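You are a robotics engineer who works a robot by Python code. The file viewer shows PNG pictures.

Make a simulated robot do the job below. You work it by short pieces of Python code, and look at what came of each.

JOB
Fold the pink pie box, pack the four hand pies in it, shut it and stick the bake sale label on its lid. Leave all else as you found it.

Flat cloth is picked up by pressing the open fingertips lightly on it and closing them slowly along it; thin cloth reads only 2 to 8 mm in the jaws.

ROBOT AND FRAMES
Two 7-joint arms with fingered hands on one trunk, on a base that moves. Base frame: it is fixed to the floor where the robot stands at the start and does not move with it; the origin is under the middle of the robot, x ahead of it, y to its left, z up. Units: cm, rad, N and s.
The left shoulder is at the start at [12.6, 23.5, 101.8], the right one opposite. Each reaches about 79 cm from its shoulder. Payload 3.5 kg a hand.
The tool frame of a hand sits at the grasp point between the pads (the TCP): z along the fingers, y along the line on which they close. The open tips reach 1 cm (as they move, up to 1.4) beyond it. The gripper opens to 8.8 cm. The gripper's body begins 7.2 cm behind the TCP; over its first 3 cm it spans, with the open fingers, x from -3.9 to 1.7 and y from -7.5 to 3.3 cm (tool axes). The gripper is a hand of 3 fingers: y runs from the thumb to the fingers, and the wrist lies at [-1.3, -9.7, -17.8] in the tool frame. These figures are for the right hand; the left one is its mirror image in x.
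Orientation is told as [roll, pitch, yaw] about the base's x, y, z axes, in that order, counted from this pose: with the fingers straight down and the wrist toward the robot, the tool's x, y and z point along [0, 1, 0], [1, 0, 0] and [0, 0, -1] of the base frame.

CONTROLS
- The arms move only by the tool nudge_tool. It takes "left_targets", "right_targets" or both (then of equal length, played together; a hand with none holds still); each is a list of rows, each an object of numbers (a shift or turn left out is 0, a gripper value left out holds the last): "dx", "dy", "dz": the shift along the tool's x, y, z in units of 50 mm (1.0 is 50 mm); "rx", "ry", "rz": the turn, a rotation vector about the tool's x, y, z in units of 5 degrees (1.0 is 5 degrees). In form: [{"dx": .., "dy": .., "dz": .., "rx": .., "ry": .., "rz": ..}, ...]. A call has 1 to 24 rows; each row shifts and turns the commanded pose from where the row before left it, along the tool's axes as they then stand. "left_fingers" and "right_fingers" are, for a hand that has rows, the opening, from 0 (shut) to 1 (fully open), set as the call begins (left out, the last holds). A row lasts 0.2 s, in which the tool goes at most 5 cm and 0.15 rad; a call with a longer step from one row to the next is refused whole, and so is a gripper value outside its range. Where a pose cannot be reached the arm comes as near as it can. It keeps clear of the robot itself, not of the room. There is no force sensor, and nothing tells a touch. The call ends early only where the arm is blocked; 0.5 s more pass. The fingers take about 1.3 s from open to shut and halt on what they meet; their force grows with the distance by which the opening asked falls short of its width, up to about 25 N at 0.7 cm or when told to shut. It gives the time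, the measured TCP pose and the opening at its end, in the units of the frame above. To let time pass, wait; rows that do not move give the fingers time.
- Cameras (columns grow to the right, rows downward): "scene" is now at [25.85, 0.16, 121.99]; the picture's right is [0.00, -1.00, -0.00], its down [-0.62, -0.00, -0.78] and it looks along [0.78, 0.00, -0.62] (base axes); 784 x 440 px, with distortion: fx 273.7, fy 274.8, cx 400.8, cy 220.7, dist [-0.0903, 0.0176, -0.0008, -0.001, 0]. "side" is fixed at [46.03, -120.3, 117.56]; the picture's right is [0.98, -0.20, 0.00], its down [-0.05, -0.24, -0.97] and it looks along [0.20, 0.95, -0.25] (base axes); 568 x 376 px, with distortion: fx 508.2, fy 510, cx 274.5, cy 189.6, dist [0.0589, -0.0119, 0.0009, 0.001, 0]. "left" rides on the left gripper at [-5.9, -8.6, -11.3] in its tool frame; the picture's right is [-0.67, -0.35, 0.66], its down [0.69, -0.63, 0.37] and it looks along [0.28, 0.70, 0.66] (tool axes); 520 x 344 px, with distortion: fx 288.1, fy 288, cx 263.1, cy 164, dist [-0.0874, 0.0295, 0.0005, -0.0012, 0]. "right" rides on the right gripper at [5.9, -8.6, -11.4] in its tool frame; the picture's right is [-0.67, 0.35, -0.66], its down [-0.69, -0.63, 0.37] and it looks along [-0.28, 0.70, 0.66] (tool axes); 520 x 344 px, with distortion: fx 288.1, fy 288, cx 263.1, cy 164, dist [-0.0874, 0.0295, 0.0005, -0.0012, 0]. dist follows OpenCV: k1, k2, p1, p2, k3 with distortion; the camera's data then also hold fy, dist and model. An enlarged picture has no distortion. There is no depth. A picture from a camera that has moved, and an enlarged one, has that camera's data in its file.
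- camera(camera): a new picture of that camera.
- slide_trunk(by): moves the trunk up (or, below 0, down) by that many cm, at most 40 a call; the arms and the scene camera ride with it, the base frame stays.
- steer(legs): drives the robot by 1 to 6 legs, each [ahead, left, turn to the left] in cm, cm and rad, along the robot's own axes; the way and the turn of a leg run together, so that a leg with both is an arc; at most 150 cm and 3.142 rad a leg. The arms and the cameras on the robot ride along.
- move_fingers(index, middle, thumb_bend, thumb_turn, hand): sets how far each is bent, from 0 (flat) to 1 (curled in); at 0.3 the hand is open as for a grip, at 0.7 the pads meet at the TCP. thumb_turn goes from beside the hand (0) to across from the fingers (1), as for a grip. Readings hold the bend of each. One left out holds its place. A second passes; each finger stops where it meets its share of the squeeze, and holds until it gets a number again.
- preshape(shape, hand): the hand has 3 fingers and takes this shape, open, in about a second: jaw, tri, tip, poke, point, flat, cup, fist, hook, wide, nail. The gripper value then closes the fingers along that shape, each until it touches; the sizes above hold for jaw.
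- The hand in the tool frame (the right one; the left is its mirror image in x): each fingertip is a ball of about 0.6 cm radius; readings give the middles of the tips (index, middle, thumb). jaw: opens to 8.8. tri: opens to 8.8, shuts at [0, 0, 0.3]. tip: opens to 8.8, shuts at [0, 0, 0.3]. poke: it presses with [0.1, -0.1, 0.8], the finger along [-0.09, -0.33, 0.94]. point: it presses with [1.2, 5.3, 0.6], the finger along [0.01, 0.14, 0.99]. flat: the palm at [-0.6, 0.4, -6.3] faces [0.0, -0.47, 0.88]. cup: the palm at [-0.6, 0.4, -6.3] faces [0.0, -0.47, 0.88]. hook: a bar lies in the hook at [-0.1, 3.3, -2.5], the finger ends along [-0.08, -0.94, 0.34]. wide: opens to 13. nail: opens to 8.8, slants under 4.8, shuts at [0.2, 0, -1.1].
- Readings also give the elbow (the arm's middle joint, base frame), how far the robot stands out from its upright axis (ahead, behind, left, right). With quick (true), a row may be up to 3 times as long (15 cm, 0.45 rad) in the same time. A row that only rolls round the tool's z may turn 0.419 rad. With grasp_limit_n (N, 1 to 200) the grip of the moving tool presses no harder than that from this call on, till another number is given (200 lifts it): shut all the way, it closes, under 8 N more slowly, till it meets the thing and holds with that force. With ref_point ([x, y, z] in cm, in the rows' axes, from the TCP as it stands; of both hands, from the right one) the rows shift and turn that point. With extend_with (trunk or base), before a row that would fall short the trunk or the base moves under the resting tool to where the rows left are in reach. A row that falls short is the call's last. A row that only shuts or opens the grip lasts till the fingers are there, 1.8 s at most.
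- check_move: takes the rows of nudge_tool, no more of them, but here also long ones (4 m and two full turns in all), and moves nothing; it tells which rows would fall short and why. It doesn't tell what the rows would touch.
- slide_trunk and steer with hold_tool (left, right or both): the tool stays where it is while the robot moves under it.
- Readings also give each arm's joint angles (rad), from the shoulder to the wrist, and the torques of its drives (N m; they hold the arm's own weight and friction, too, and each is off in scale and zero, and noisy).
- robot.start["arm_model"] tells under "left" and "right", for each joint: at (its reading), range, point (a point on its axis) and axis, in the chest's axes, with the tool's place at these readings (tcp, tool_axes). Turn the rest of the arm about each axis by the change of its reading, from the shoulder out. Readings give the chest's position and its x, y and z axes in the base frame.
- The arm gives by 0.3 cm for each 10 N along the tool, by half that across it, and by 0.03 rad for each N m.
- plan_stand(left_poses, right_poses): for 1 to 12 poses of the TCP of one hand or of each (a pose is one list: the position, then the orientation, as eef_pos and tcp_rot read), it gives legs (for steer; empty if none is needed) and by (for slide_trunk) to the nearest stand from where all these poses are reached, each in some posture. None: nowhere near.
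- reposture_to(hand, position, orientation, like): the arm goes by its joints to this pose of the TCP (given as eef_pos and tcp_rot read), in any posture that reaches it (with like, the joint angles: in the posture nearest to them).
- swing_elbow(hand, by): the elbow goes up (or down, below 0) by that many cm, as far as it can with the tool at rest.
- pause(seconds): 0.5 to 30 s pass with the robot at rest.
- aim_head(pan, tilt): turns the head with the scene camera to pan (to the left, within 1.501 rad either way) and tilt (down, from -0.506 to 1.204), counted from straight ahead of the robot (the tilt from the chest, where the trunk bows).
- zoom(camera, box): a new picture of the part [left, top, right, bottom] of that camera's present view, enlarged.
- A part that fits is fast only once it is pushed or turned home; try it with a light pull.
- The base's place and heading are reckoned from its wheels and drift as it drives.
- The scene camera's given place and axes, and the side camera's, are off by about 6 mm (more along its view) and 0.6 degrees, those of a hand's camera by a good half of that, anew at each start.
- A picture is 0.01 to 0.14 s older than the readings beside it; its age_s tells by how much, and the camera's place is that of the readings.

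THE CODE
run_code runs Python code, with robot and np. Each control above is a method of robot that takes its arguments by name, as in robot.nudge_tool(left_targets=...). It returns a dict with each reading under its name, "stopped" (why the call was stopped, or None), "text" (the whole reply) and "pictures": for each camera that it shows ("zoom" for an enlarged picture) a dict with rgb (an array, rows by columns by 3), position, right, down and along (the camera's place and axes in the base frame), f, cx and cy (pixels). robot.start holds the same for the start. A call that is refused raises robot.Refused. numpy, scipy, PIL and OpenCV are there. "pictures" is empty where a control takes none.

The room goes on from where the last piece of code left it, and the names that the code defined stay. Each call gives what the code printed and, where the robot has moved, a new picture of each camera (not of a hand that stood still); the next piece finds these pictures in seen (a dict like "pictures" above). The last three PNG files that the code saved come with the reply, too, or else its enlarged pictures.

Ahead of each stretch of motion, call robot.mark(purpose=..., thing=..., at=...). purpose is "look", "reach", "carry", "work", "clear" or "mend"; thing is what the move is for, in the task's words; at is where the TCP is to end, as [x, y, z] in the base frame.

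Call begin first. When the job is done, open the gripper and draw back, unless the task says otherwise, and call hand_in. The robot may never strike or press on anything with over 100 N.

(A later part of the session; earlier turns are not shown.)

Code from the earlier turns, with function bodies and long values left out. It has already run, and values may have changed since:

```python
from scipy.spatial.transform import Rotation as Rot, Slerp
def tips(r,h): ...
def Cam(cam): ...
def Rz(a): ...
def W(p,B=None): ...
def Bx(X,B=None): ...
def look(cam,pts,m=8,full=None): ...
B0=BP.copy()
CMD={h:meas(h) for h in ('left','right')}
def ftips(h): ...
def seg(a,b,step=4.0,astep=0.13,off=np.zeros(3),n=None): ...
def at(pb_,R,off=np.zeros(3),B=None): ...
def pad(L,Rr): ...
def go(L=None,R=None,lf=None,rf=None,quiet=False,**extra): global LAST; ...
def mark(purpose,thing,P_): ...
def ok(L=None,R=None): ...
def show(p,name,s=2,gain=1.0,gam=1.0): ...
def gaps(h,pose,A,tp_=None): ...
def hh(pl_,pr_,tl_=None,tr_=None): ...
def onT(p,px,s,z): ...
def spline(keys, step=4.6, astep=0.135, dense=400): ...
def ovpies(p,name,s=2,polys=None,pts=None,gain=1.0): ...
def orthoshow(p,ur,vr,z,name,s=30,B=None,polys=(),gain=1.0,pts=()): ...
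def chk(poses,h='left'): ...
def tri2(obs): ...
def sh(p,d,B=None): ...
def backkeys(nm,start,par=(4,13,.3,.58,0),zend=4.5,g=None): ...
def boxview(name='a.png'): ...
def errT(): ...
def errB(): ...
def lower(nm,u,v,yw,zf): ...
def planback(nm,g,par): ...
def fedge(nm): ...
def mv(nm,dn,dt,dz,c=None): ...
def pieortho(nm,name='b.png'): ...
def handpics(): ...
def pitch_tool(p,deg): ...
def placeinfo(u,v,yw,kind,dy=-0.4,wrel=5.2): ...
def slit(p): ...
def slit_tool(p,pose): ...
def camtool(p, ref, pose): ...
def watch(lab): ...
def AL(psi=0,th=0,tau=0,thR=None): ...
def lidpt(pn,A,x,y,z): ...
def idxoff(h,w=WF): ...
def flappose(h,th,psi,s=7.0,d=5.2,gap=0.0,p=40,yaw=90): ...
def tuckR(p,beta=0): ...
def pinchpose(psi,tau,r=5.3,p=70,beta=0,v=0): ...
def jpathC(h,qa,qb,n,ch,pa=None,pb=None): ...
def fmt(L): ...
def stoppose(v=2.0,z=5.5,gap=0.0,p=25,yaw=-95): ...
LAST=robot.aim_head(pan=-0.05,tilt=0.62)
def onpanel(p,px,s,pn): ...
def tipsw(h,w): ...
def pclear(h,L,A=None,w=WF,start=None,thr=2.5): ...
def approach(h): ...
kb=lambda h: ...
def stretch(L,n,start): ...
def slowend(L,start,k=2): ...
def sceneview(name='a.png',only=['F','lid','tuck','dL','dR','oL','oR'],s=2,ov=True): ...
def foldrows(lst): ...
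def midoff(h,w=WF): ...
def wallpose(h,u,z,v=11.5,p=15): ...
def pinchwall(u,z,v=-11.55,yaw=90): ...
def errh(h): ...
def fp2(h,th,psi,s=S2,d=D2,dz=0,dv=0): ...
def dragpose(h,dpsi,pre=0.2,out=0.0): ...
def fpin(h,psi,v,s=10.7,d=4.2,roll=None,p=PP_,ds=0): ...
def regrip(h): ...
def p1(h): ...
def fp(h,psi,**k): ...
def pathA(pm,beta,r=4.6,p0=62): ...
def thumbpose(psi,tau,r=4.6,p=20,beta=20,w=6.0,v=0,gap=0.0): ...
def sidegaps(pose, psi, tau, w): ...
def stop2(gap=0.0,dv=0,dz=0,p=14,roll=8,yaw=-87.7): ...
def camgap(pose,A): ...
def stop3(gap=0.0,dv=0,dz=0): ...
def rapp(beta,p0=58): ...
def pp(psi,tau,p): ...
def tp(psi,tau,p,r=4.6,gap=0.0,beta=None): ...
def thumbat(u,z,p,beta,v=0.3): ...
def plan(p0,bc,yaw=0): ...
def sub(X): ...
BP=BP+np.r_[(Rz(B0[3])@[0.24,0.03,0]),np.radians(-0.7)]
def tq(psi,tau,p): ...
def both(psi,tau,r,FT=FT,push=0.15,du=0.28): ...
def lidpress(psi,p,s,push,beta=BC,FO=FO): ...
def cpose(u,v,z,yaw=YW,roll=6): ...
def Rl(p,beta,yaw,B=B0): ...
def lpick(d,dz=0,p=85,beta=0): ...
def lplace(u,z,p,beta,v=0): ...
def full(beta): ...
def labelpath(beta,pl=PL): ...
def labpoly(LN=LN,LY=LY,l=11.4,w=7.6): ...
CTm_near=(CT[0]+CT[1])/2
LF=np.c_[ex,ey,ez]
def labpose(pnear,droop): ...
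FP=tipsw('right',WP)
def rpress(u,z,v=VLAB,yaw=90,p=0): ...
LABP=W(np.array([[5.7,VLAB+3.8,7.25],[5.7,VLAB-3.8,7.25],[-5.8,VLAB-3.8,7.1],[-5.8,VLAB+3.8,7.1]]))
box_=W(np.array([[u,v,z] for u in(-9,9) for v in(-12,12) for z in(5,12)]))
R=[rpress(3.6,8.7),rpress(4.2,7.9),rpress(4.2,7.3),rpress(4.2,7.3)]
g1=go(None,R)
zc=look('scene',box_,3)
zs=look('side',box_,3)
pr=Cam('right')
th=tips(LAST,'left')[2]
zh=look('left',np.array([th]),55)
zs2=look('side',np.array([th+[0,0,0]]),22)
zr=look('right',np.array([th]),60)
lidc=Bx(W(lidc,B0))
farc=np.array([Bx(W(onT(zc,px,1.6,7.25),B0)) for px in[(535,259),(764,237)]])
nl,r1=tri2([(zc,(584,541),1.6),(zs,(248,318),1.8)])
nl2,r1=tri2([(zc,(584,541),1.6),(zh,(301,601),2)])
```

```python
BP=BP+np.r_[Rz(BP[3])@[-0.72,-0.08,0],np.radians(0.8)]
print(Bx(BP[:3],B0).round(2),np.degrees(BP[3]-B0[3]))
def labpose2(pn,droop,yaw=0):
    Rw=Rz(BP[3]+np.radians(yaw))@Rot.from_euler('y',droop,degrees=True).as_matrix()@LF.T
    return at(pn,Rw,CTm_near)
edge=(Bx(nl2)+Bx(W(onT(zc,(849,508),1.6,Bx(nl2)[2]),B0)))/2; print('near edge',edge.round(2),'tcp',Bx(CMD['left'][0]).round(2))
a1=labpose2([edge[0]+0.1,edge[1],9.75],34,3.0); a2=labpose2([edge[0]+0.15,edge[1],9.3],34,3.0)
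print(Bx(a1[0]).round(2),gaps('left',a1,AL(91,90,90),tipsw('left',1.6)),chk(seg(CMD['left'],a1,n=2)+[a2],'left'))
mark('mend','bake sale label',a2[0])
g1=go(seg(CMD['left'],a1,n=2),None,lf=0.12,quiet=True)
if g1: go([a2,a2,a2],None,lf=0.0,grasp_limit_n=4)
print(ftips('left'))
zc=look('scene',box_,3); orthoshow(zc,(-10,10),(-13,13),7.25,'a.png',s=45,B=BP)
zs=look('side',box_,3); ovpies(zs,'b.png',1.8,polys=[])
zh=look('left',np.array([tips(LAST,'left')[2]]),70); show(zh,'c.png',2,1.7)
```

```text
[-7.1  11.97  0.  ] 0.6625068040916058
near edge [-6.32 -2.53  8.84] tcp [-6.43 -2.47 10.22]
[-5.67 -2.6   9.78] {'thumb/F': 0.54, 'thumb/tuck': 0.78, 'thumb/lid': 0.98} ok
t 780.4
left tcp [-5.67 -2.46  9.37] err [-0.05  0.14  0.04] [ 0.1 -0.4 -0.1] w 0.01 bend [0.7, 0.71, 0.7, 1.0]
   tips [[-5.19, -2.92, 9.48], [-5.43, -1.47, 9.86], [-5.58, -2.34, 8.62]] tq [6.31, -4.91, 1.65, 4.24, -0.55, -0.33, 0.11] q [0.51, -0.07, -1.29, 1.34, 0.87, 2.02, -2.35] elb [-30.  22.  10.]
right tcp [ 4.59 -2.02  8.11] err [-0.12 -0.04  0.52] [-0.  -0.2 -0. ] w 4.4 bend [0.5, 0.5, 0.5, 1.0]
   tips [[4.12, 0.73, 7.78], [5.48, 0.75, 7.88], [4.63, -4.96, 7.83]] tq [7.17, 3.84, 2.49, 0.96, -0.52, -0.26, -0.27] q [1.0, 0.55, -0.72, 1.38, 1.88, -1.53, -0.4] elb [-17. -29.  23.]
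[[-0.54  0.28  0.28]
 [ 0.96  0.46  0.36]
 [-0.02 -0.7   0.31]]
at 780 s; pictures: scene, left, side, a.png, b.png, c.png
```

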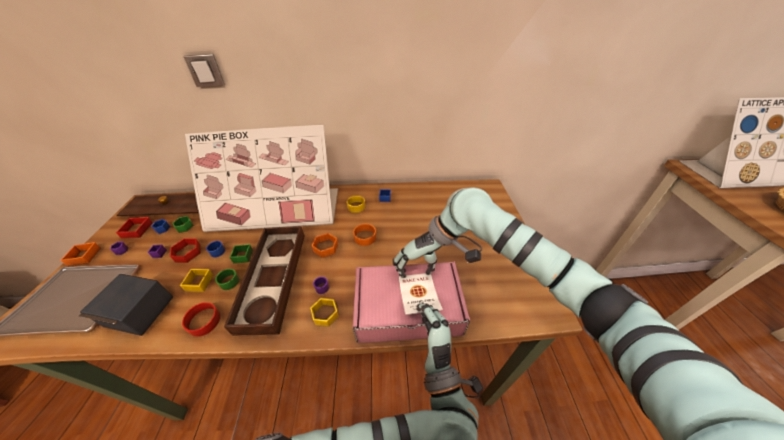

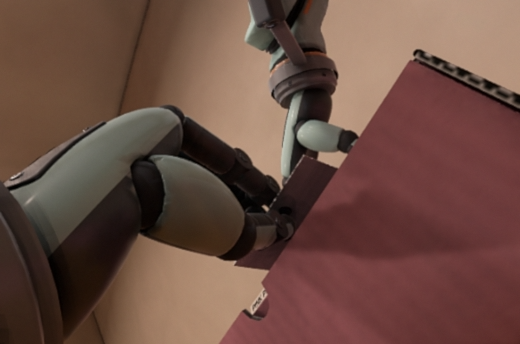

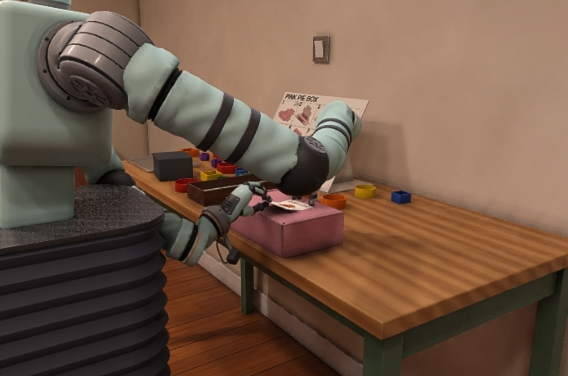

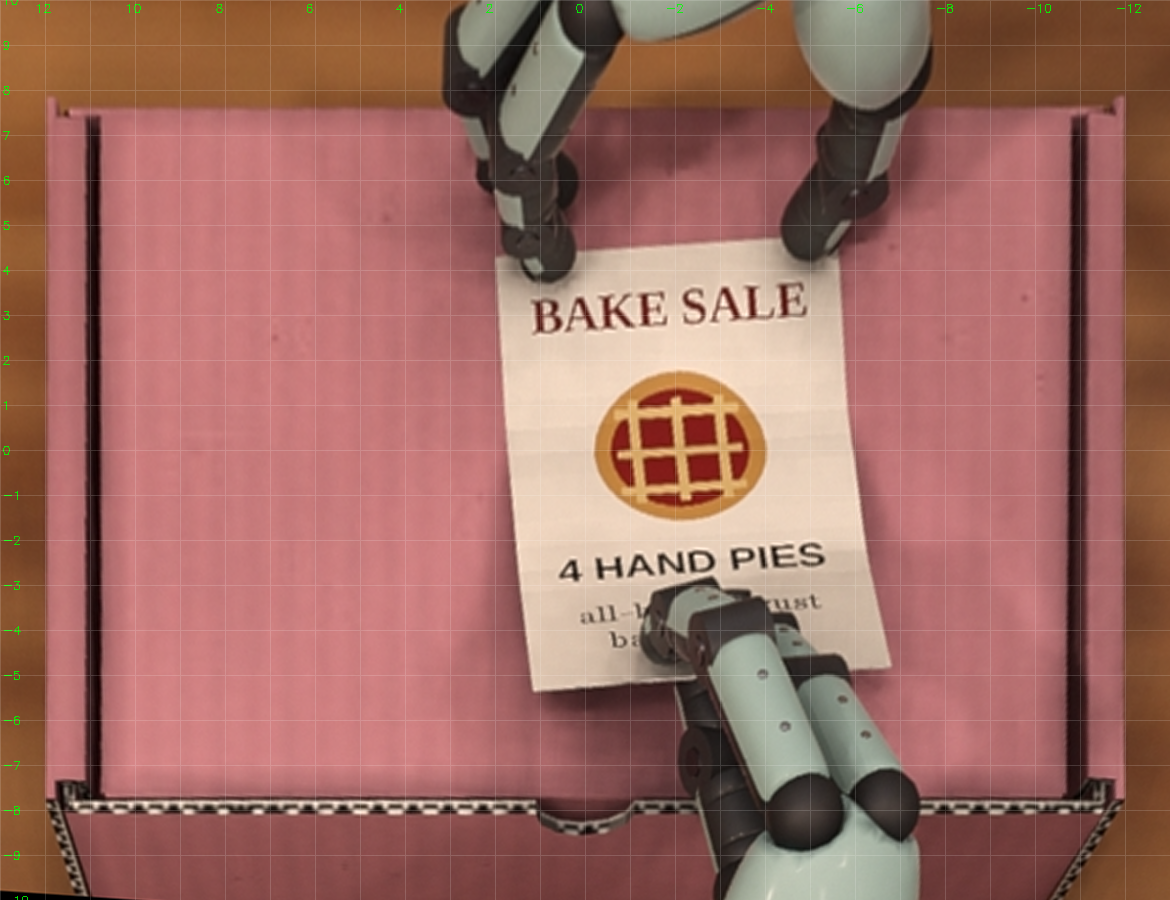

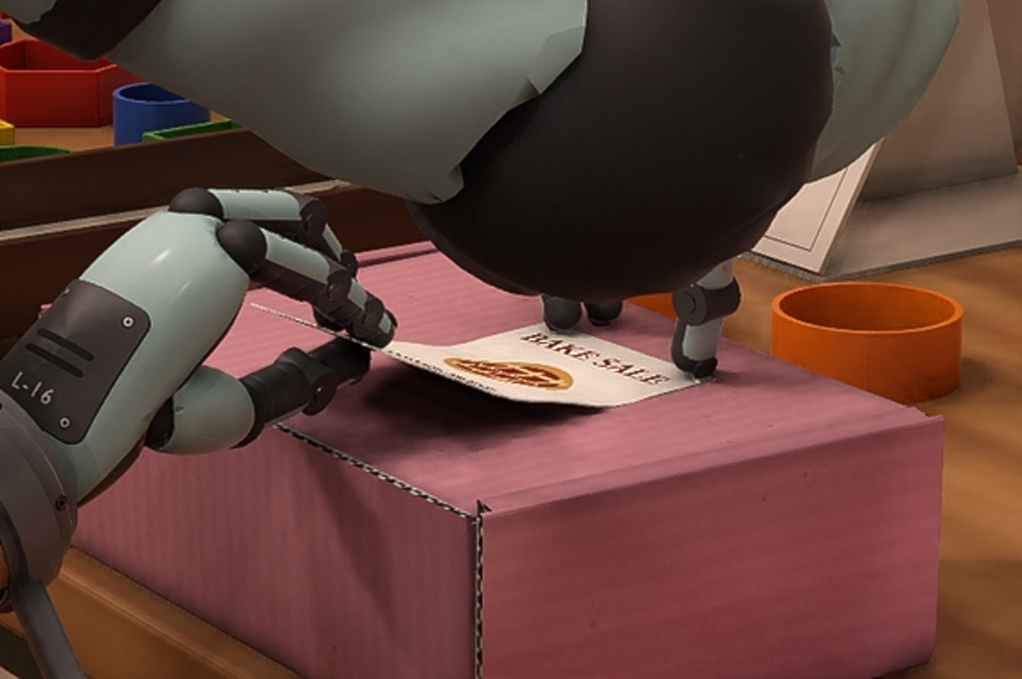

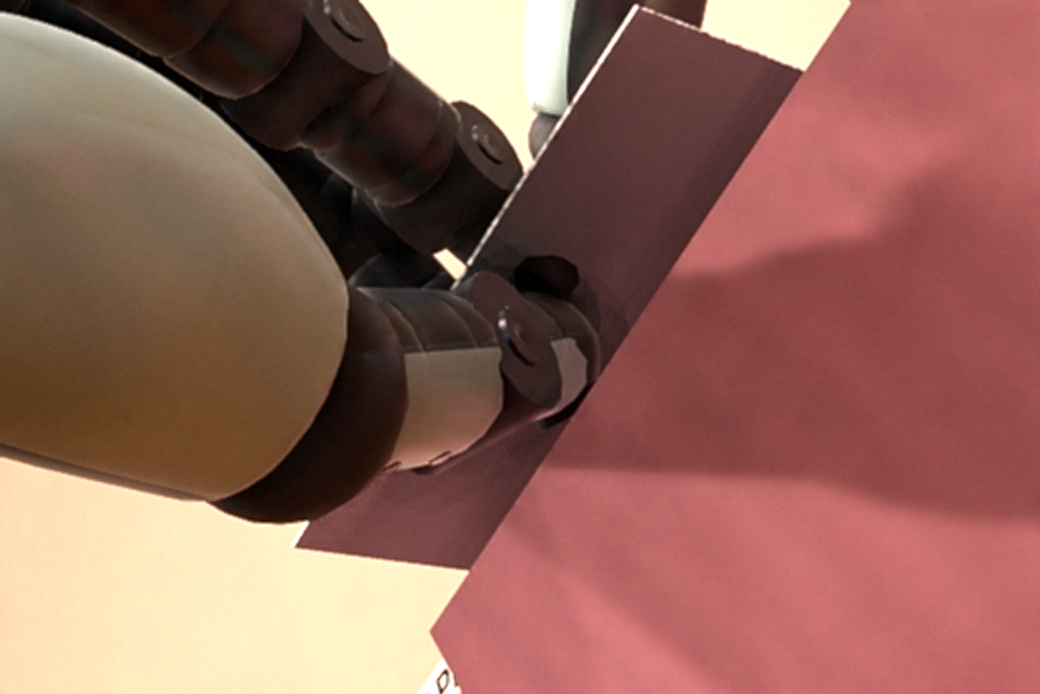

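```python
Rc=CMD['right']; R=[sh(Rc,[0,0,0.7],BP),sh(Rc,[-0.1,0,1.6],BP),rpress(4.2,9.0),rpress(4.0,9.0),rpress(4.0,9.0)]
a3=labpose2([-5.05,-2.1,9.35],34,0.0); L=[CMD['left']]*2+seg(CMD['left'],a3,n=3)
if ok(L,R):
    mark('mend','bake sale label',a3[0]); go(L,R)
zc=look('scene',box_,3); orthoshow(zc,(-10,10),(-13,13),7.25,'a.png',s=45,B=BP)
zs=look('side',box_,3); ovpies(zs,'b.png',1.8,polys=[])
pr=Cam('right'); ovpies(pr,'c.png',2,polys=[],gain=1.2)
```

```text
check n=5: every row is in reach
t 781.7
left tcp [-4.41 -2.13  9.43] err [0.09 0.07 0.05] [ 0.2 -0.2 -0.2] w 0.01 bend [0.7, 0.71, 0.69, 1.0]
   tips [[-3.96, -2.62, 9.54], [-4.12, -1.16, 9.92], [-4.41, -2.01, 8.81]] tq [7.08, -3.9, 2.39, 4.17, -0.49, -0.36, 0.12] q [0.59, -0.0, -1.35, 1.39, 0.96, 2.05, -2.35] elb [-28.  24.  11.]
right tcp [ 3.61 -2.12  9.39] err [-0.21 -0.12  0.1 ] [ 0.1 -0.1 -0.2] w 4.45 bend [0.5, 0.5, 0.52, 1.0]
   tips [[3.11, 0.63, 9.06], [4.47, 0.67, 9.16], [3.68, -5.05, 9.11]] tq [9.43, 3.47, 4.55, 2.54, 0.29, 0.31, -0.08] q [1.0, 0.58, -0.72, 1.46, 1.9, -1.54, -0.35] elb [-17. -30.  24.]
at 782 s; pictures: scene, right, left, side, a.png, b.png, c.png
```

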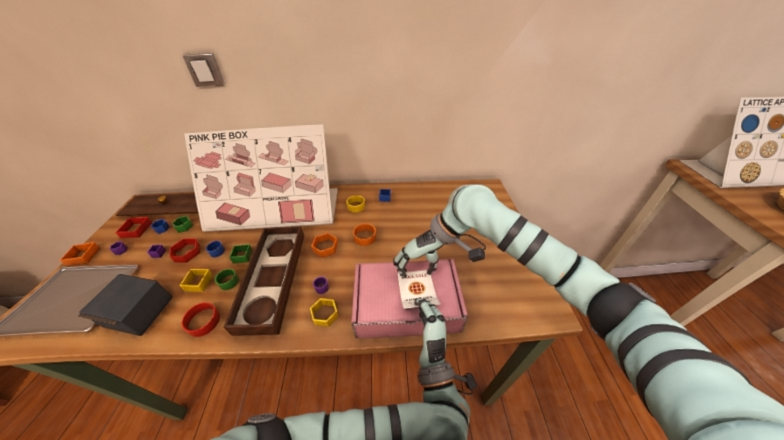

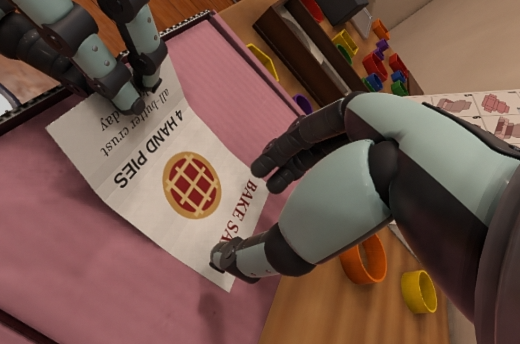

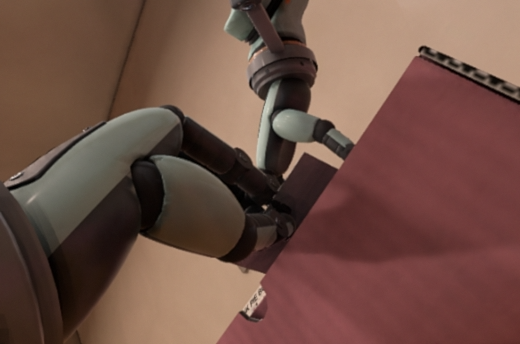

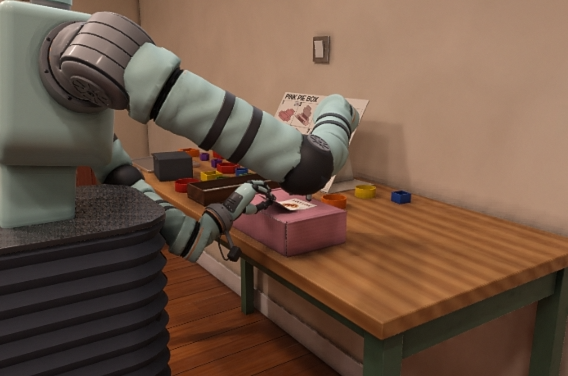

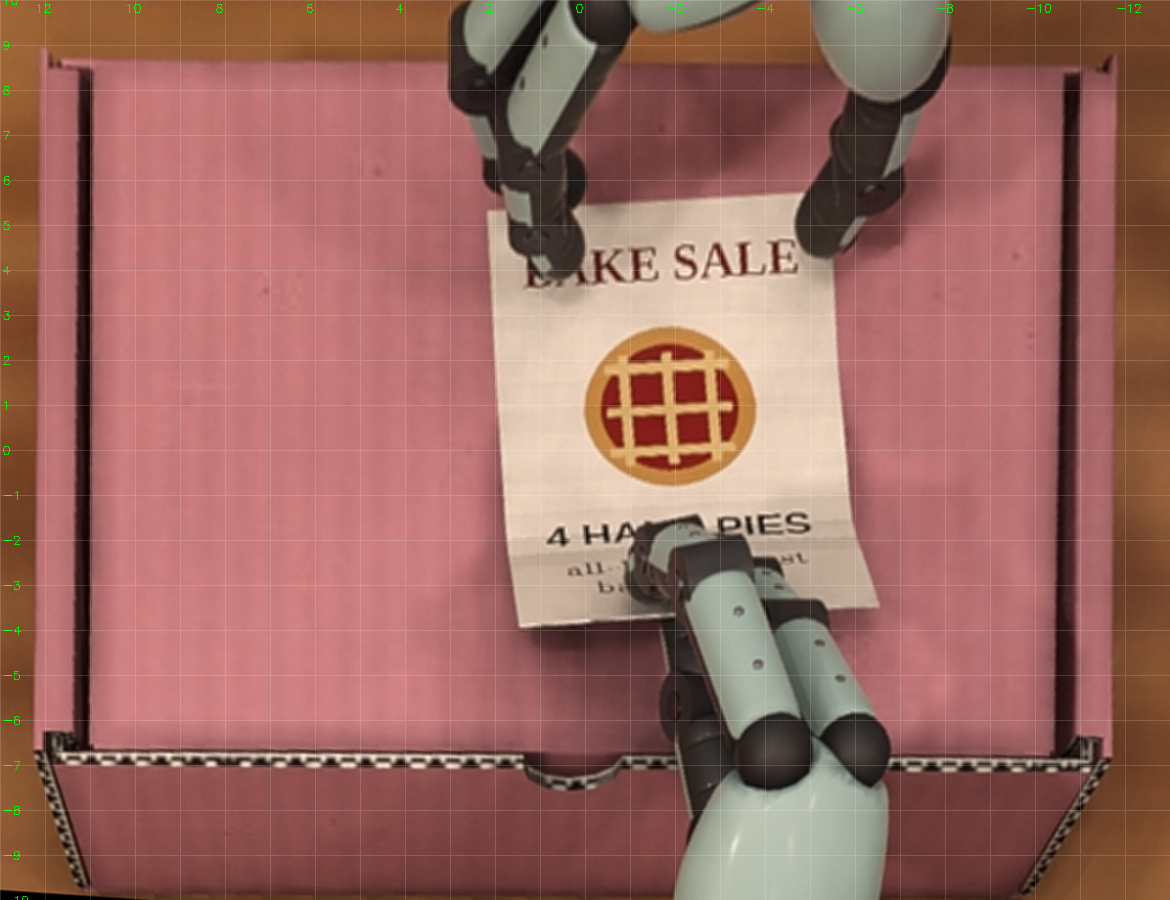

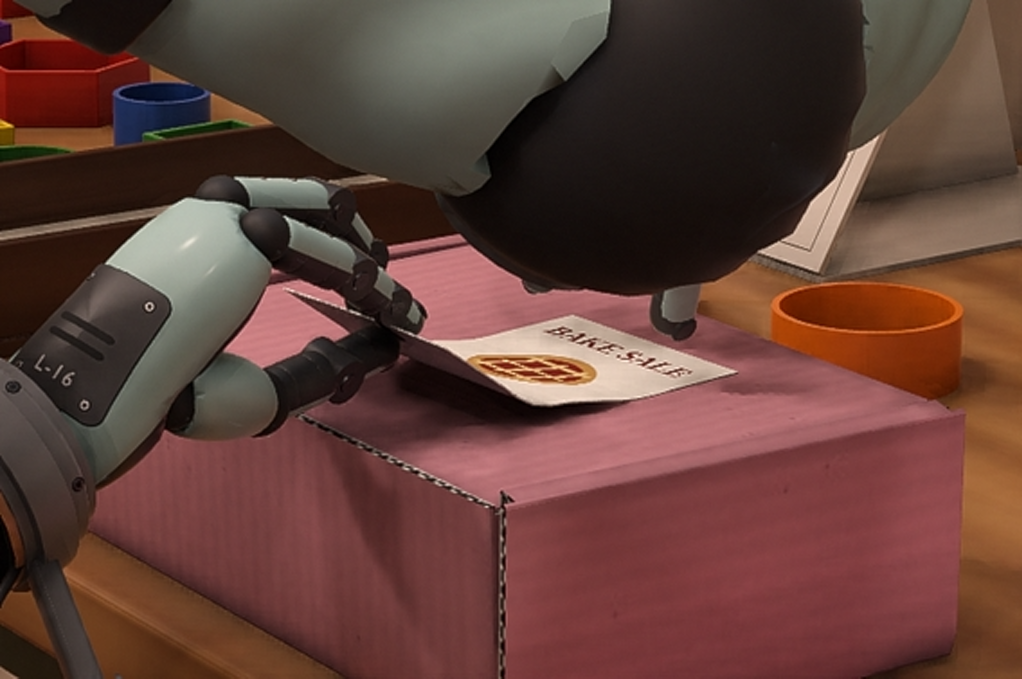

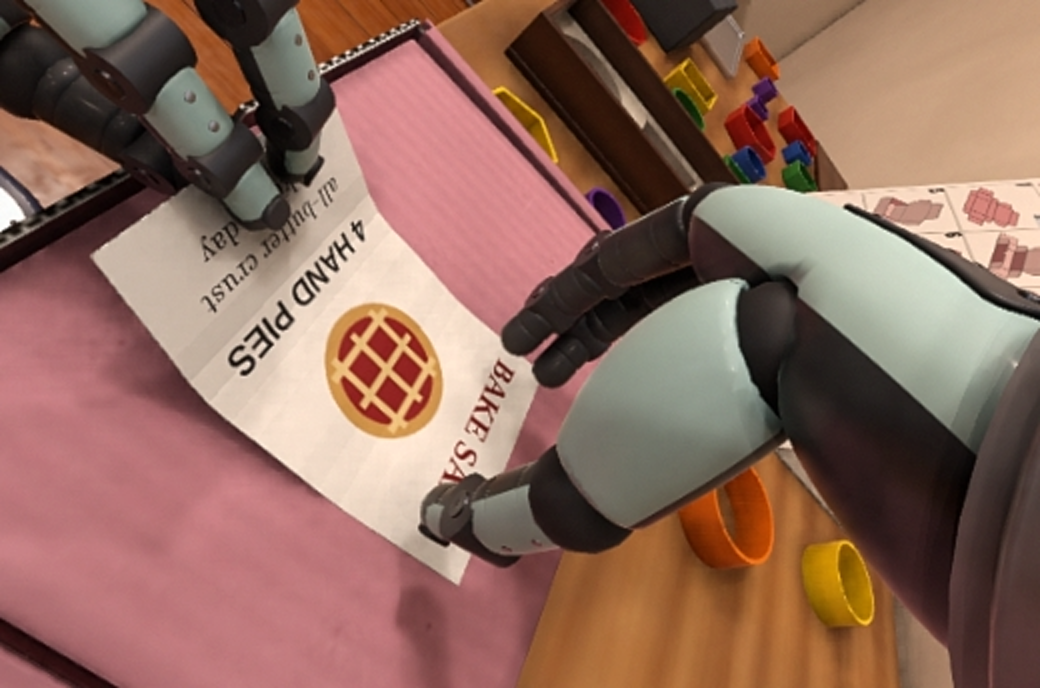

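```python
BP=BP+np.r_[Rz(BP[3])@[0.98,0.2,0],np.radians(-0.4)]
E=sh(CMD['left'],[-0.1,0,0.45],BP)
mark('clear','bake sale label',E[0]); g1=go([E,E,E,E,E],None,lf=0.18,grasp_limit_n=200)
print(ftips('left'))
Lout=[(E[0]-E[1][:,2]*1.2+[0,0,0.1],E[1]),(E[0]-E[1][:,2]*2.6+[0,0,0.1],E[1])]
Lout+=spline([Lout[-1],lplace(-10.2,12.5,62,10,2),lplace(-9,17,48,0,14),lplace(-8,20,40,0,26)],step=3.5)
print(chk(Lout,'left'),pclear('left',Lout,AL(91,90,90),1.6))
zc=look('scene',box_,3); orthoshow(zc,(-10,10),(-13,13),7.25,'a.png',s=45,B=BP)
zs=look('side',box_,3); ovpies(zs,'b.png',1.8,polys=[])
```

```text
t 783.2
left tcp [-5.45 -2.25  9.87] err [0.11 0.19 0.04] [ 0.2 -0.3 -0.1] w 1.93 bend [0.63, 0.63, 0.58, 1.0]
   tips [[-4.58, -2.75, 11.03], [-4.93, -1.35, 11.23], [-5.84, -2.02, 7.99]] tq [5.61, -3.93, 2.21, 3.4, -0.12, -0.01, 0.07] q [0.59, 0.0, -1.35, 1.4, 0.96, 2.04, -2.36] elb [-29.  24.  11.]
right tcp [ 2.66 -2.33  9.39] err [-0.19 -0.15  0.1 ] [ 0.1 -0.1 -0.2] w 4.45 bend [0.5, 0.5, 0.52, 1.0]
   tips [[2.14, 0.42, 9.06], [3.5, 0.47, 9.16], [2.74, -5.26, 9.11]] tq [9.12, 2.96, 4.66, 2.61, 0.22, 0.32, -0.05] q [1.0, 0.58, -0.72, 1.46, 1.9, -1.54, -0.35] elb [-18. -31.  24.]
[[-0.48  1.4   0.39]
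 [ 0.97  1.37  0.34]
 [ 0.01 -1.92  0.19]]
row 8: j4; 1.0 cm and 0.017 [(0, 0.7, 'thumb/F'), (1, 1.2, 'thumb/F'), (2, 1.9, 'thumb/F')]
at 783 s; pictures: scene, left, side, a.png, b.png
```

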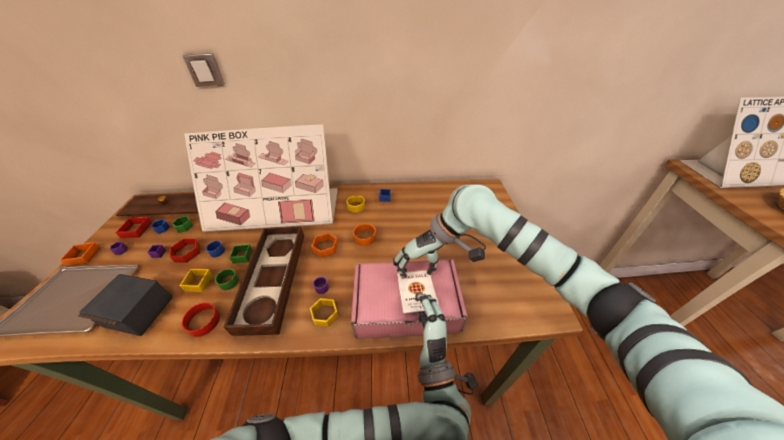

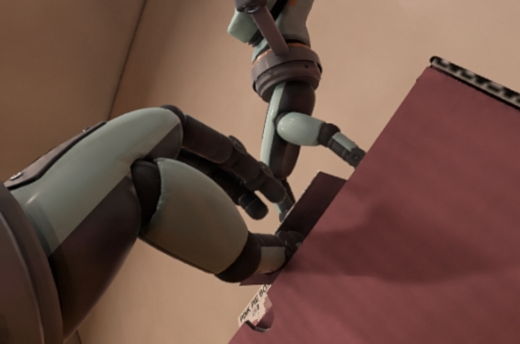

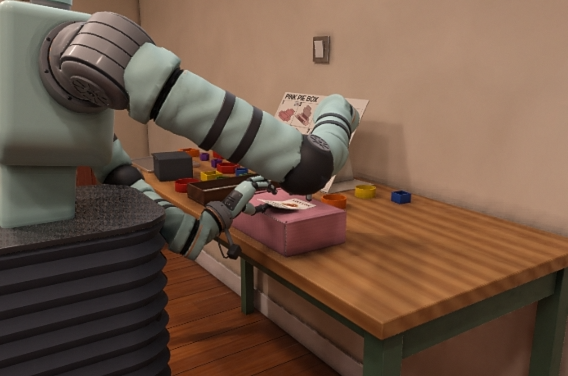

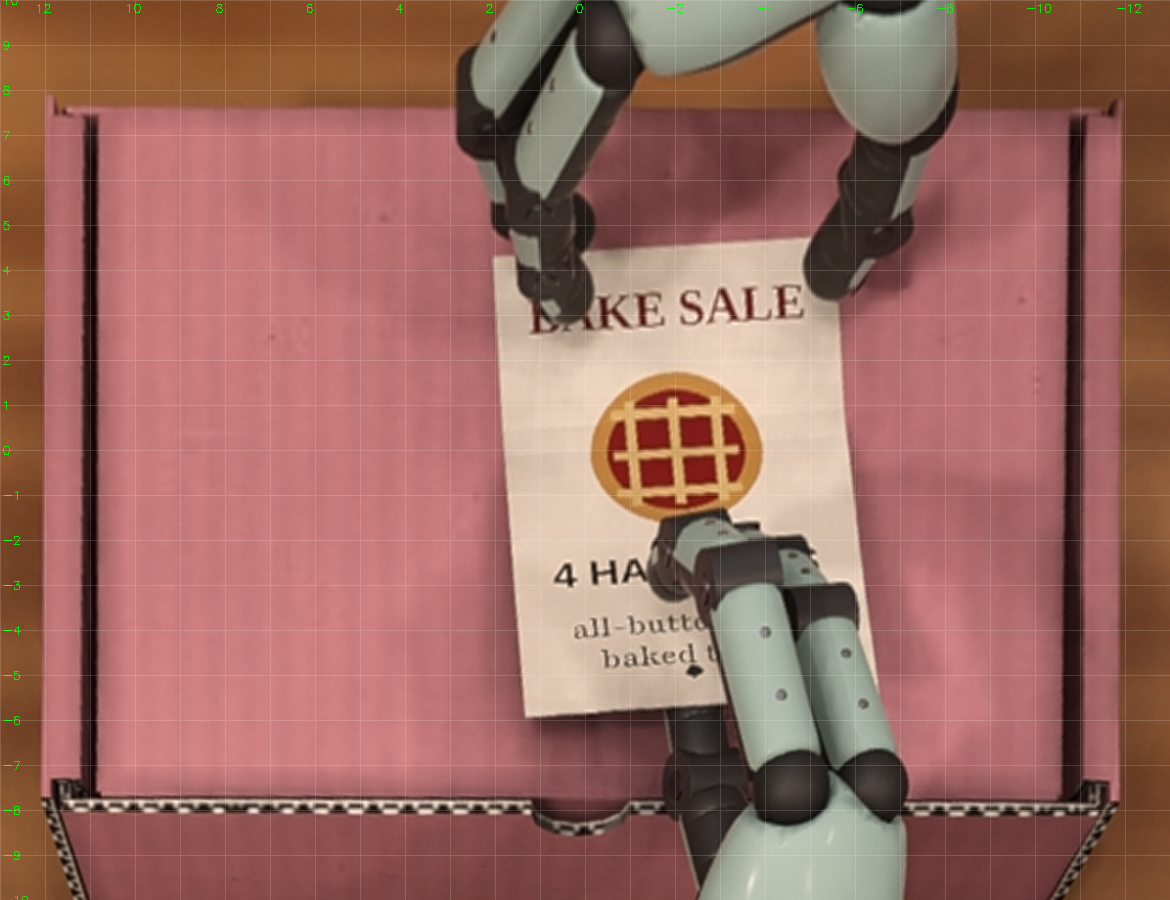

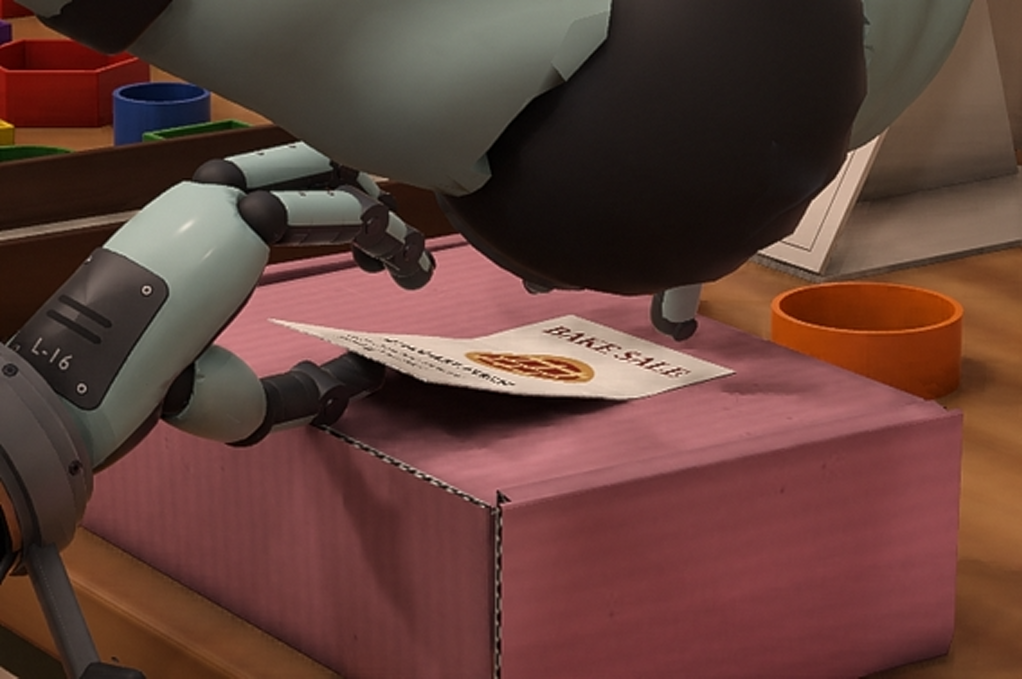

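```python
R=[rpress(2.8,8.1,-2.0),rpress(2.8,7.25,-2.0),rpress(2.8,7.2,-2.0),rpress(2.8,7.2,-2.0),rpress(2.8,7.2,-2.0)]
L=[E,E,E,(E[0]-E[1][:,2]*0.35+[0,0,0.1],E[1]),(E[0]-E[1][:,2]*0.8+[0,0,0.15],E[1])]
mark('work','bake sale label',R[-1][0]); go(L,R)
zc=look('scene',box_,3); orthoshow(zc,(-10,10),(-13,13),7.25,'a.png',s=45,B=BP)
zs=look('side',box_,3); ovpies(zs,'b.png',1.8,polys=[])
```

```text
t 784.8
left tcp [-6.14 -2.47 10.07] err [ 0.17  0.15 -0.12] [ 0.3 -0.3  0. ] w 1.59 bend [0.63, 0.63, 0.62, 1.0]
   tips [[-5.27, -2.97, 11.23], [-5.62, -1.58, 11.44], [-6.38, -2.25, 8.36]] tq [5.67, -6.64, 0.71, 5.42, -1.05, -0.63, 0.13] q [0.58, -0.0, -1.35, 1.42, 0.94, 2.04, -2.37] elb [-29.  24.  11.]
right tcp [ 2.58 -2.01  8.05] err [-0.04 -0.01  0.56] [ 0.5 -0.1  0.3] w 4.39 bend [0.5, 0.51, 0.5, 1.0]
   tips [[2.05, 0.73, 7.74], [3.46, 0.67, 7.78], [2.61, -4.98, 7.83]] tq [6.07, 3.78, 2.32, 0.77, -0.61, -0.46, -0.1] q [0.97, 0.56, -0.72, 1.44, 1.87, -1.52, -0.38] elb [-18. -30.  23.]
at 785 s; pictures: scene, right, left, side, a.png, b.png
```

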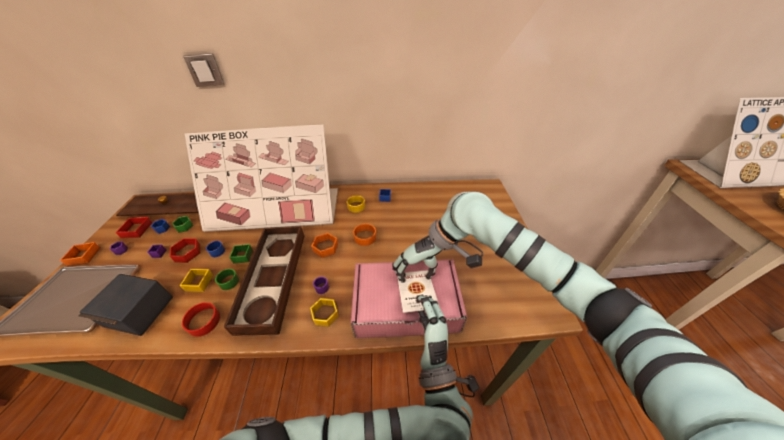

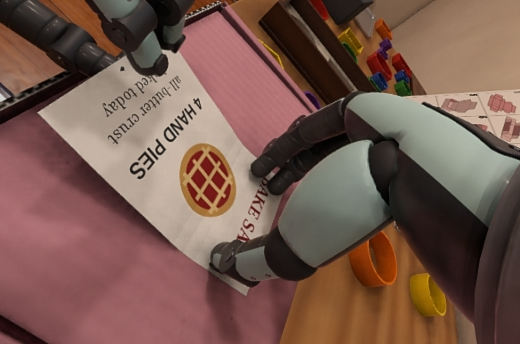

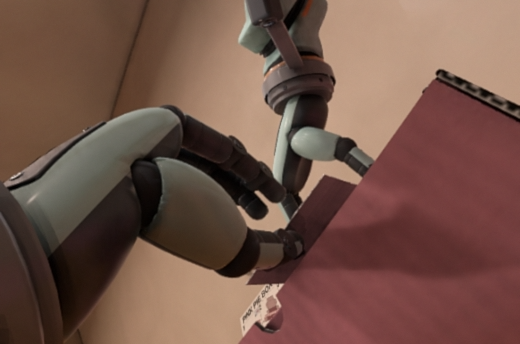

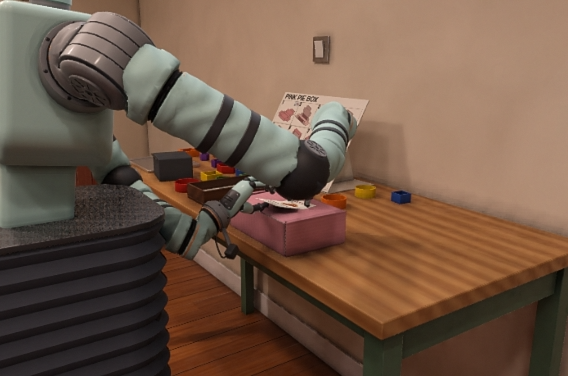

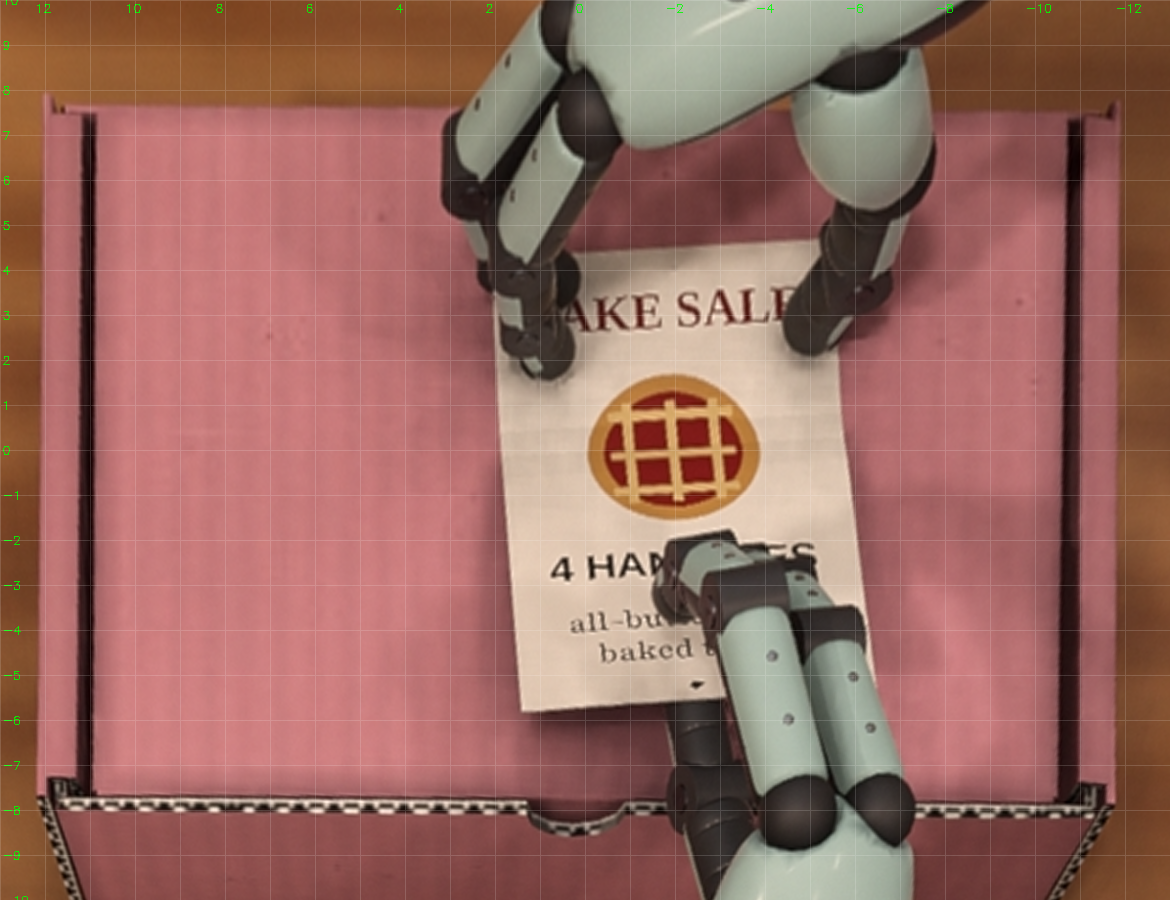

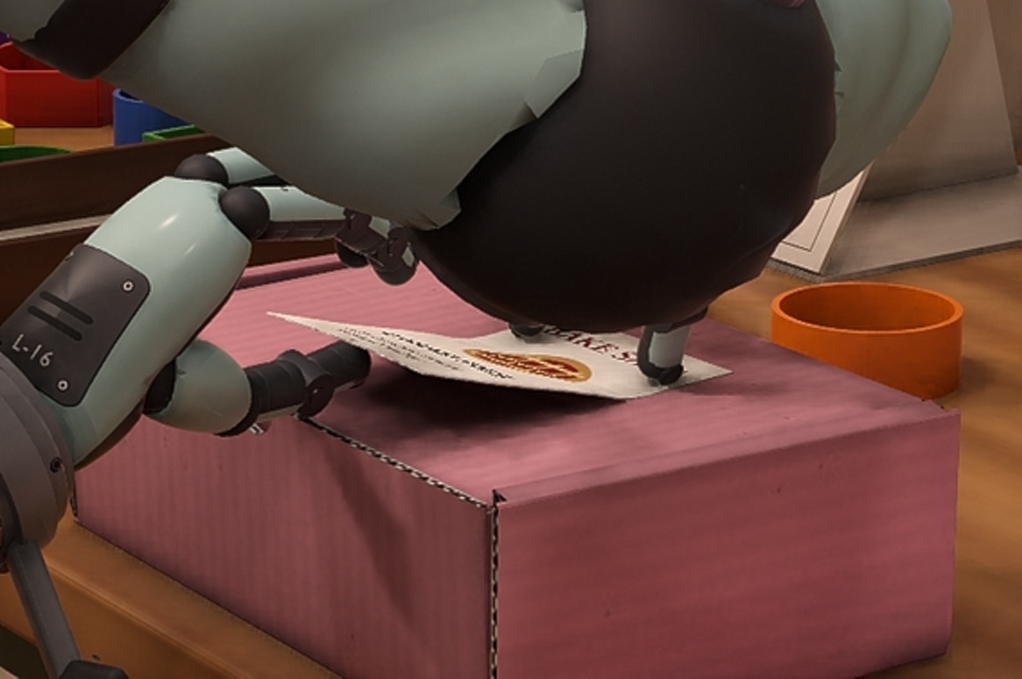

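```python
L=[(E[0]-E[1][:,2]*d_+[0,0,z_],E[1]) for d_,z_ in[(1.1,0.1),(1.45,0.05),(1.8,0.0),(2.3,-0.05),(3.0,-0.05)]]
R=[rpress(2.8,7.1,-2.0)]*5
if ok(L,R):
    mark('clear','bake sale label',L[-1][0]); go(L,R)
zc=look('scene',box_,3); orthoshow(zc,(-10,10),(-13,13),7.25,'a.png',s=45,B=BP)
zs=look('side',box_,3); ovpies(zs,'b.png',1.8,polys=[])
```

```text
check n=5: every row is in reach
t 786.6
left tcp [-8.41 -3.04 10.48] err [-0.05  0.1  -0.1 ] [ 0.3 -0.2 -0.1] w 1.67 bend [0.63, 0.63, 0.62, 1.0]
   tips [[-7.54, -3.54, 11.64], [-7.89, -2.15, 11.84], [-8.64, -2.83, 9.09]] tq [6.03, -5.17, 2.02, 4.41, -0.55, -0.3, 0.1] q [0.52, -0.02, -1.36, 1.45, 0.88, 2.04, -2.41] elb [-31.  23.  10.]
right tcp [ 2.57 -2.08  8.1 ] err [-0.04 -0.08  0.71] [ 0.5 -0.2  0.2] w 4.36 bend [0.51, 0.5, 0.5, 1.0]
   tips [[2.06, 0.59, 7.88], [3.49, 0.75, 7.83], [2.6, -5.02, 7.83]] tq [5.28, 3.04, 2.13, 0.71, -0.71, -0.44, -0.19] q [0.97, 0.56, -0.72, 1.44, 1.87, -1.52, -0.39] elb [-18. -30.  23.]
at 787 s; pictures: scene, left, side, a.png, b.png
```

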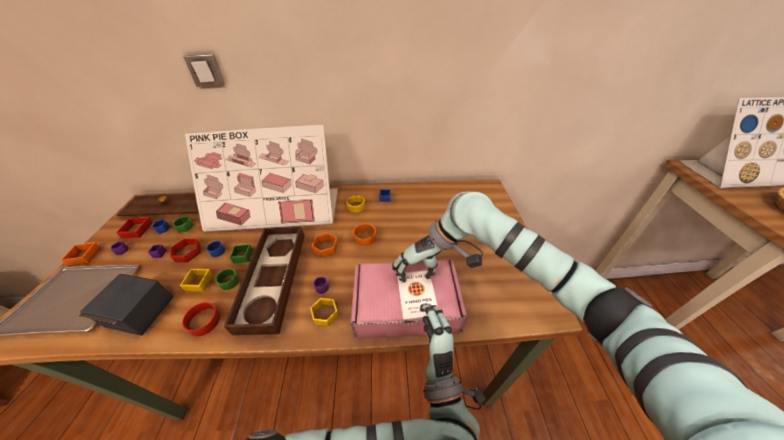

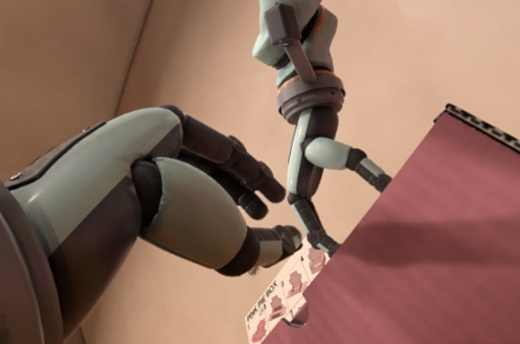

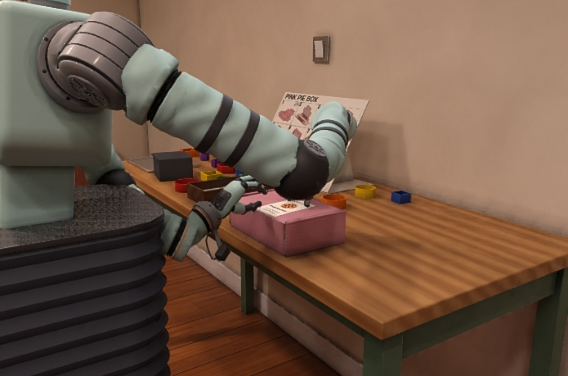

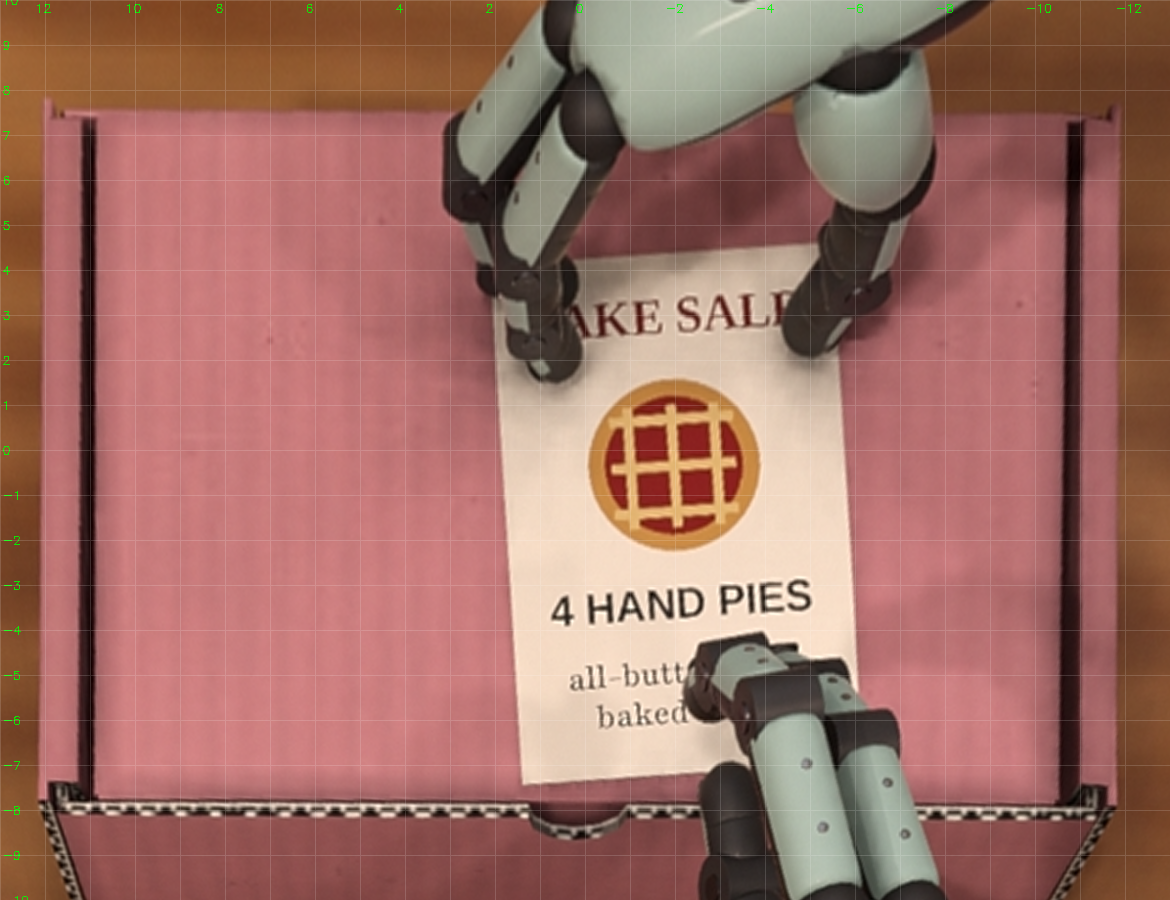

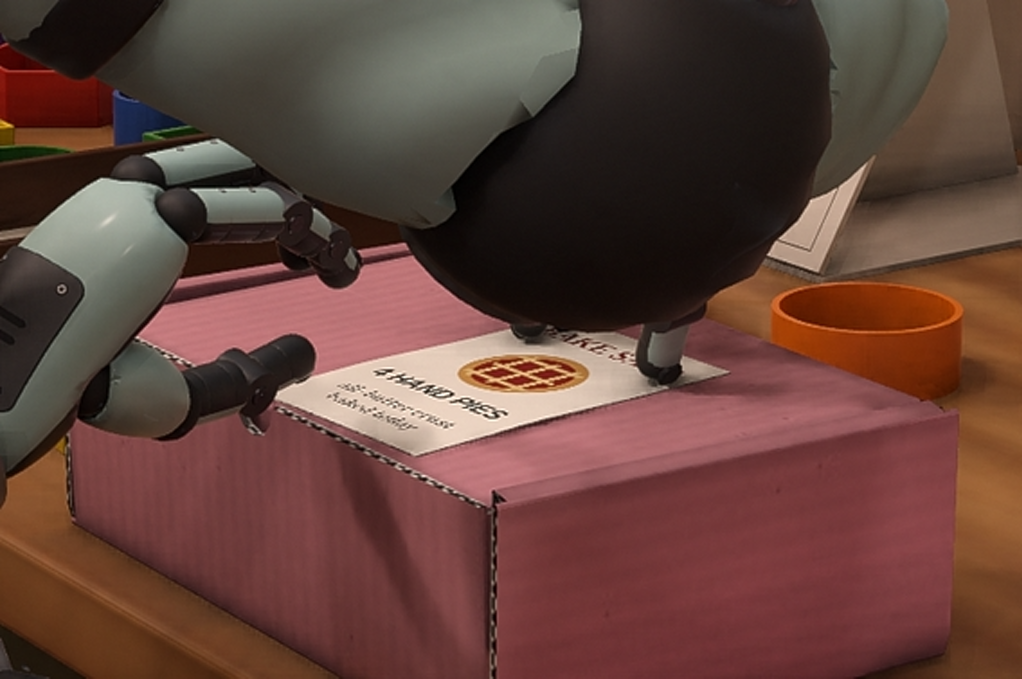

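```python
L=spline([CMD['left'],lplace(-9.0,13.5,68,12,1.5),lplace(-6.5,17.5,60,6,12),lplace(-2,19.5,52,0,25)],step=3.6)
c=CMD['right']
R=[c,sh(c,[0,0,0.9],BP),rpress(1.0,8.8,-2.1),rpress(-1.0,8.3,-2.2),rpress(-1.3,7.5,-2.2),rpress(-1.3,6.98,-2.2),rpress(-1.3,6.98,-2.2),rpress(-1.3,6.98,-2.2),rpress(-1.3,6.98,-2.2),rpress(-1.3,6.98,-2.2),
   rpress(-1.3,7.9,-2.2),rpress(-3.0,8.7,-2.3),rpress(-4.8,8.2,-2.4),rpress(-5.1,7.4,-2.4),rpress(-5.1,6.88,-2.4),rpress(-5.1,6.88,-2.4),rpress(-5.1,6.88,-2.4),rpress(-5.1,6.88,-2.4)]
Lp,Rp,n=pad(L,R); print(len(L),[hh(a,b,tipsw('left',4),FP)[0] for a,b in zip(Lp,Rp)],pclear('left',L,AL(91,90,90),5))
if ok(L,R):
    mark('work','bake sale label',R[-1][0]); go(L,R,lf=0.55)
zc=look('scene',box_,3); orthoshow(zc,(-10,10),(-13,13),7.2,'a.png',s=45,B=BP)
zs=look('side',box_,3); ovpies(zs,'b.png',1.8,polys=[])
```

```text
9 [8.17, 8.27, 7.45, 8.41, 10.7, 13.54, 16.43, 19.44, 21.45, 21.45, 21.11, 19.9, 19.19, 19.35, 19.57, 19.57, 19.57, 19.57] [(0, 1.0, 'thumb/F')]
check n=18: every row is in reach
t 791.4
left tcp [-2.12 25.14 19.8 ] err [0.12 0.14 0.12] [-0.1 -0.3  0.1] w 4.74 bend [0.48, 0.48, 0.5, 1.0]
   tips [[-0.01, 24.69, 21.95], [-0.01, 26.05, 21.94], [-3.83, 25.14, 17.23]] tq [6.54, 6.73, 3.9, 2.53, -0.61, -0.14, 0.08] q [0.7, 1.22, -1.17, 2.49, 1.96, 1.74, -1.97] elb [-28.  54.  29.]
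right tcp [-5.46 -2.3   7.81] err [-0.18  0.1   0.64] [ 0.  -0.2  0.4] w 4.38 bend [0.5, 0.51, 0.51, 1.0]
   tips [[-6.04, 0.47, 7.5], [-4.52, 0.5, 7.57], [-5.41, -5.06, 7.54]] tq [4.16, 4.6, 1.7, -0.24, -0.63, -0.97, -0.2] q [0.82, 0.68, -0.74, 1.82, 1.78, -1.48, -0.18] elb [-22. -34.  21.]
at 791 s; pictures: scene, right, left, side, a.png, b.png
```

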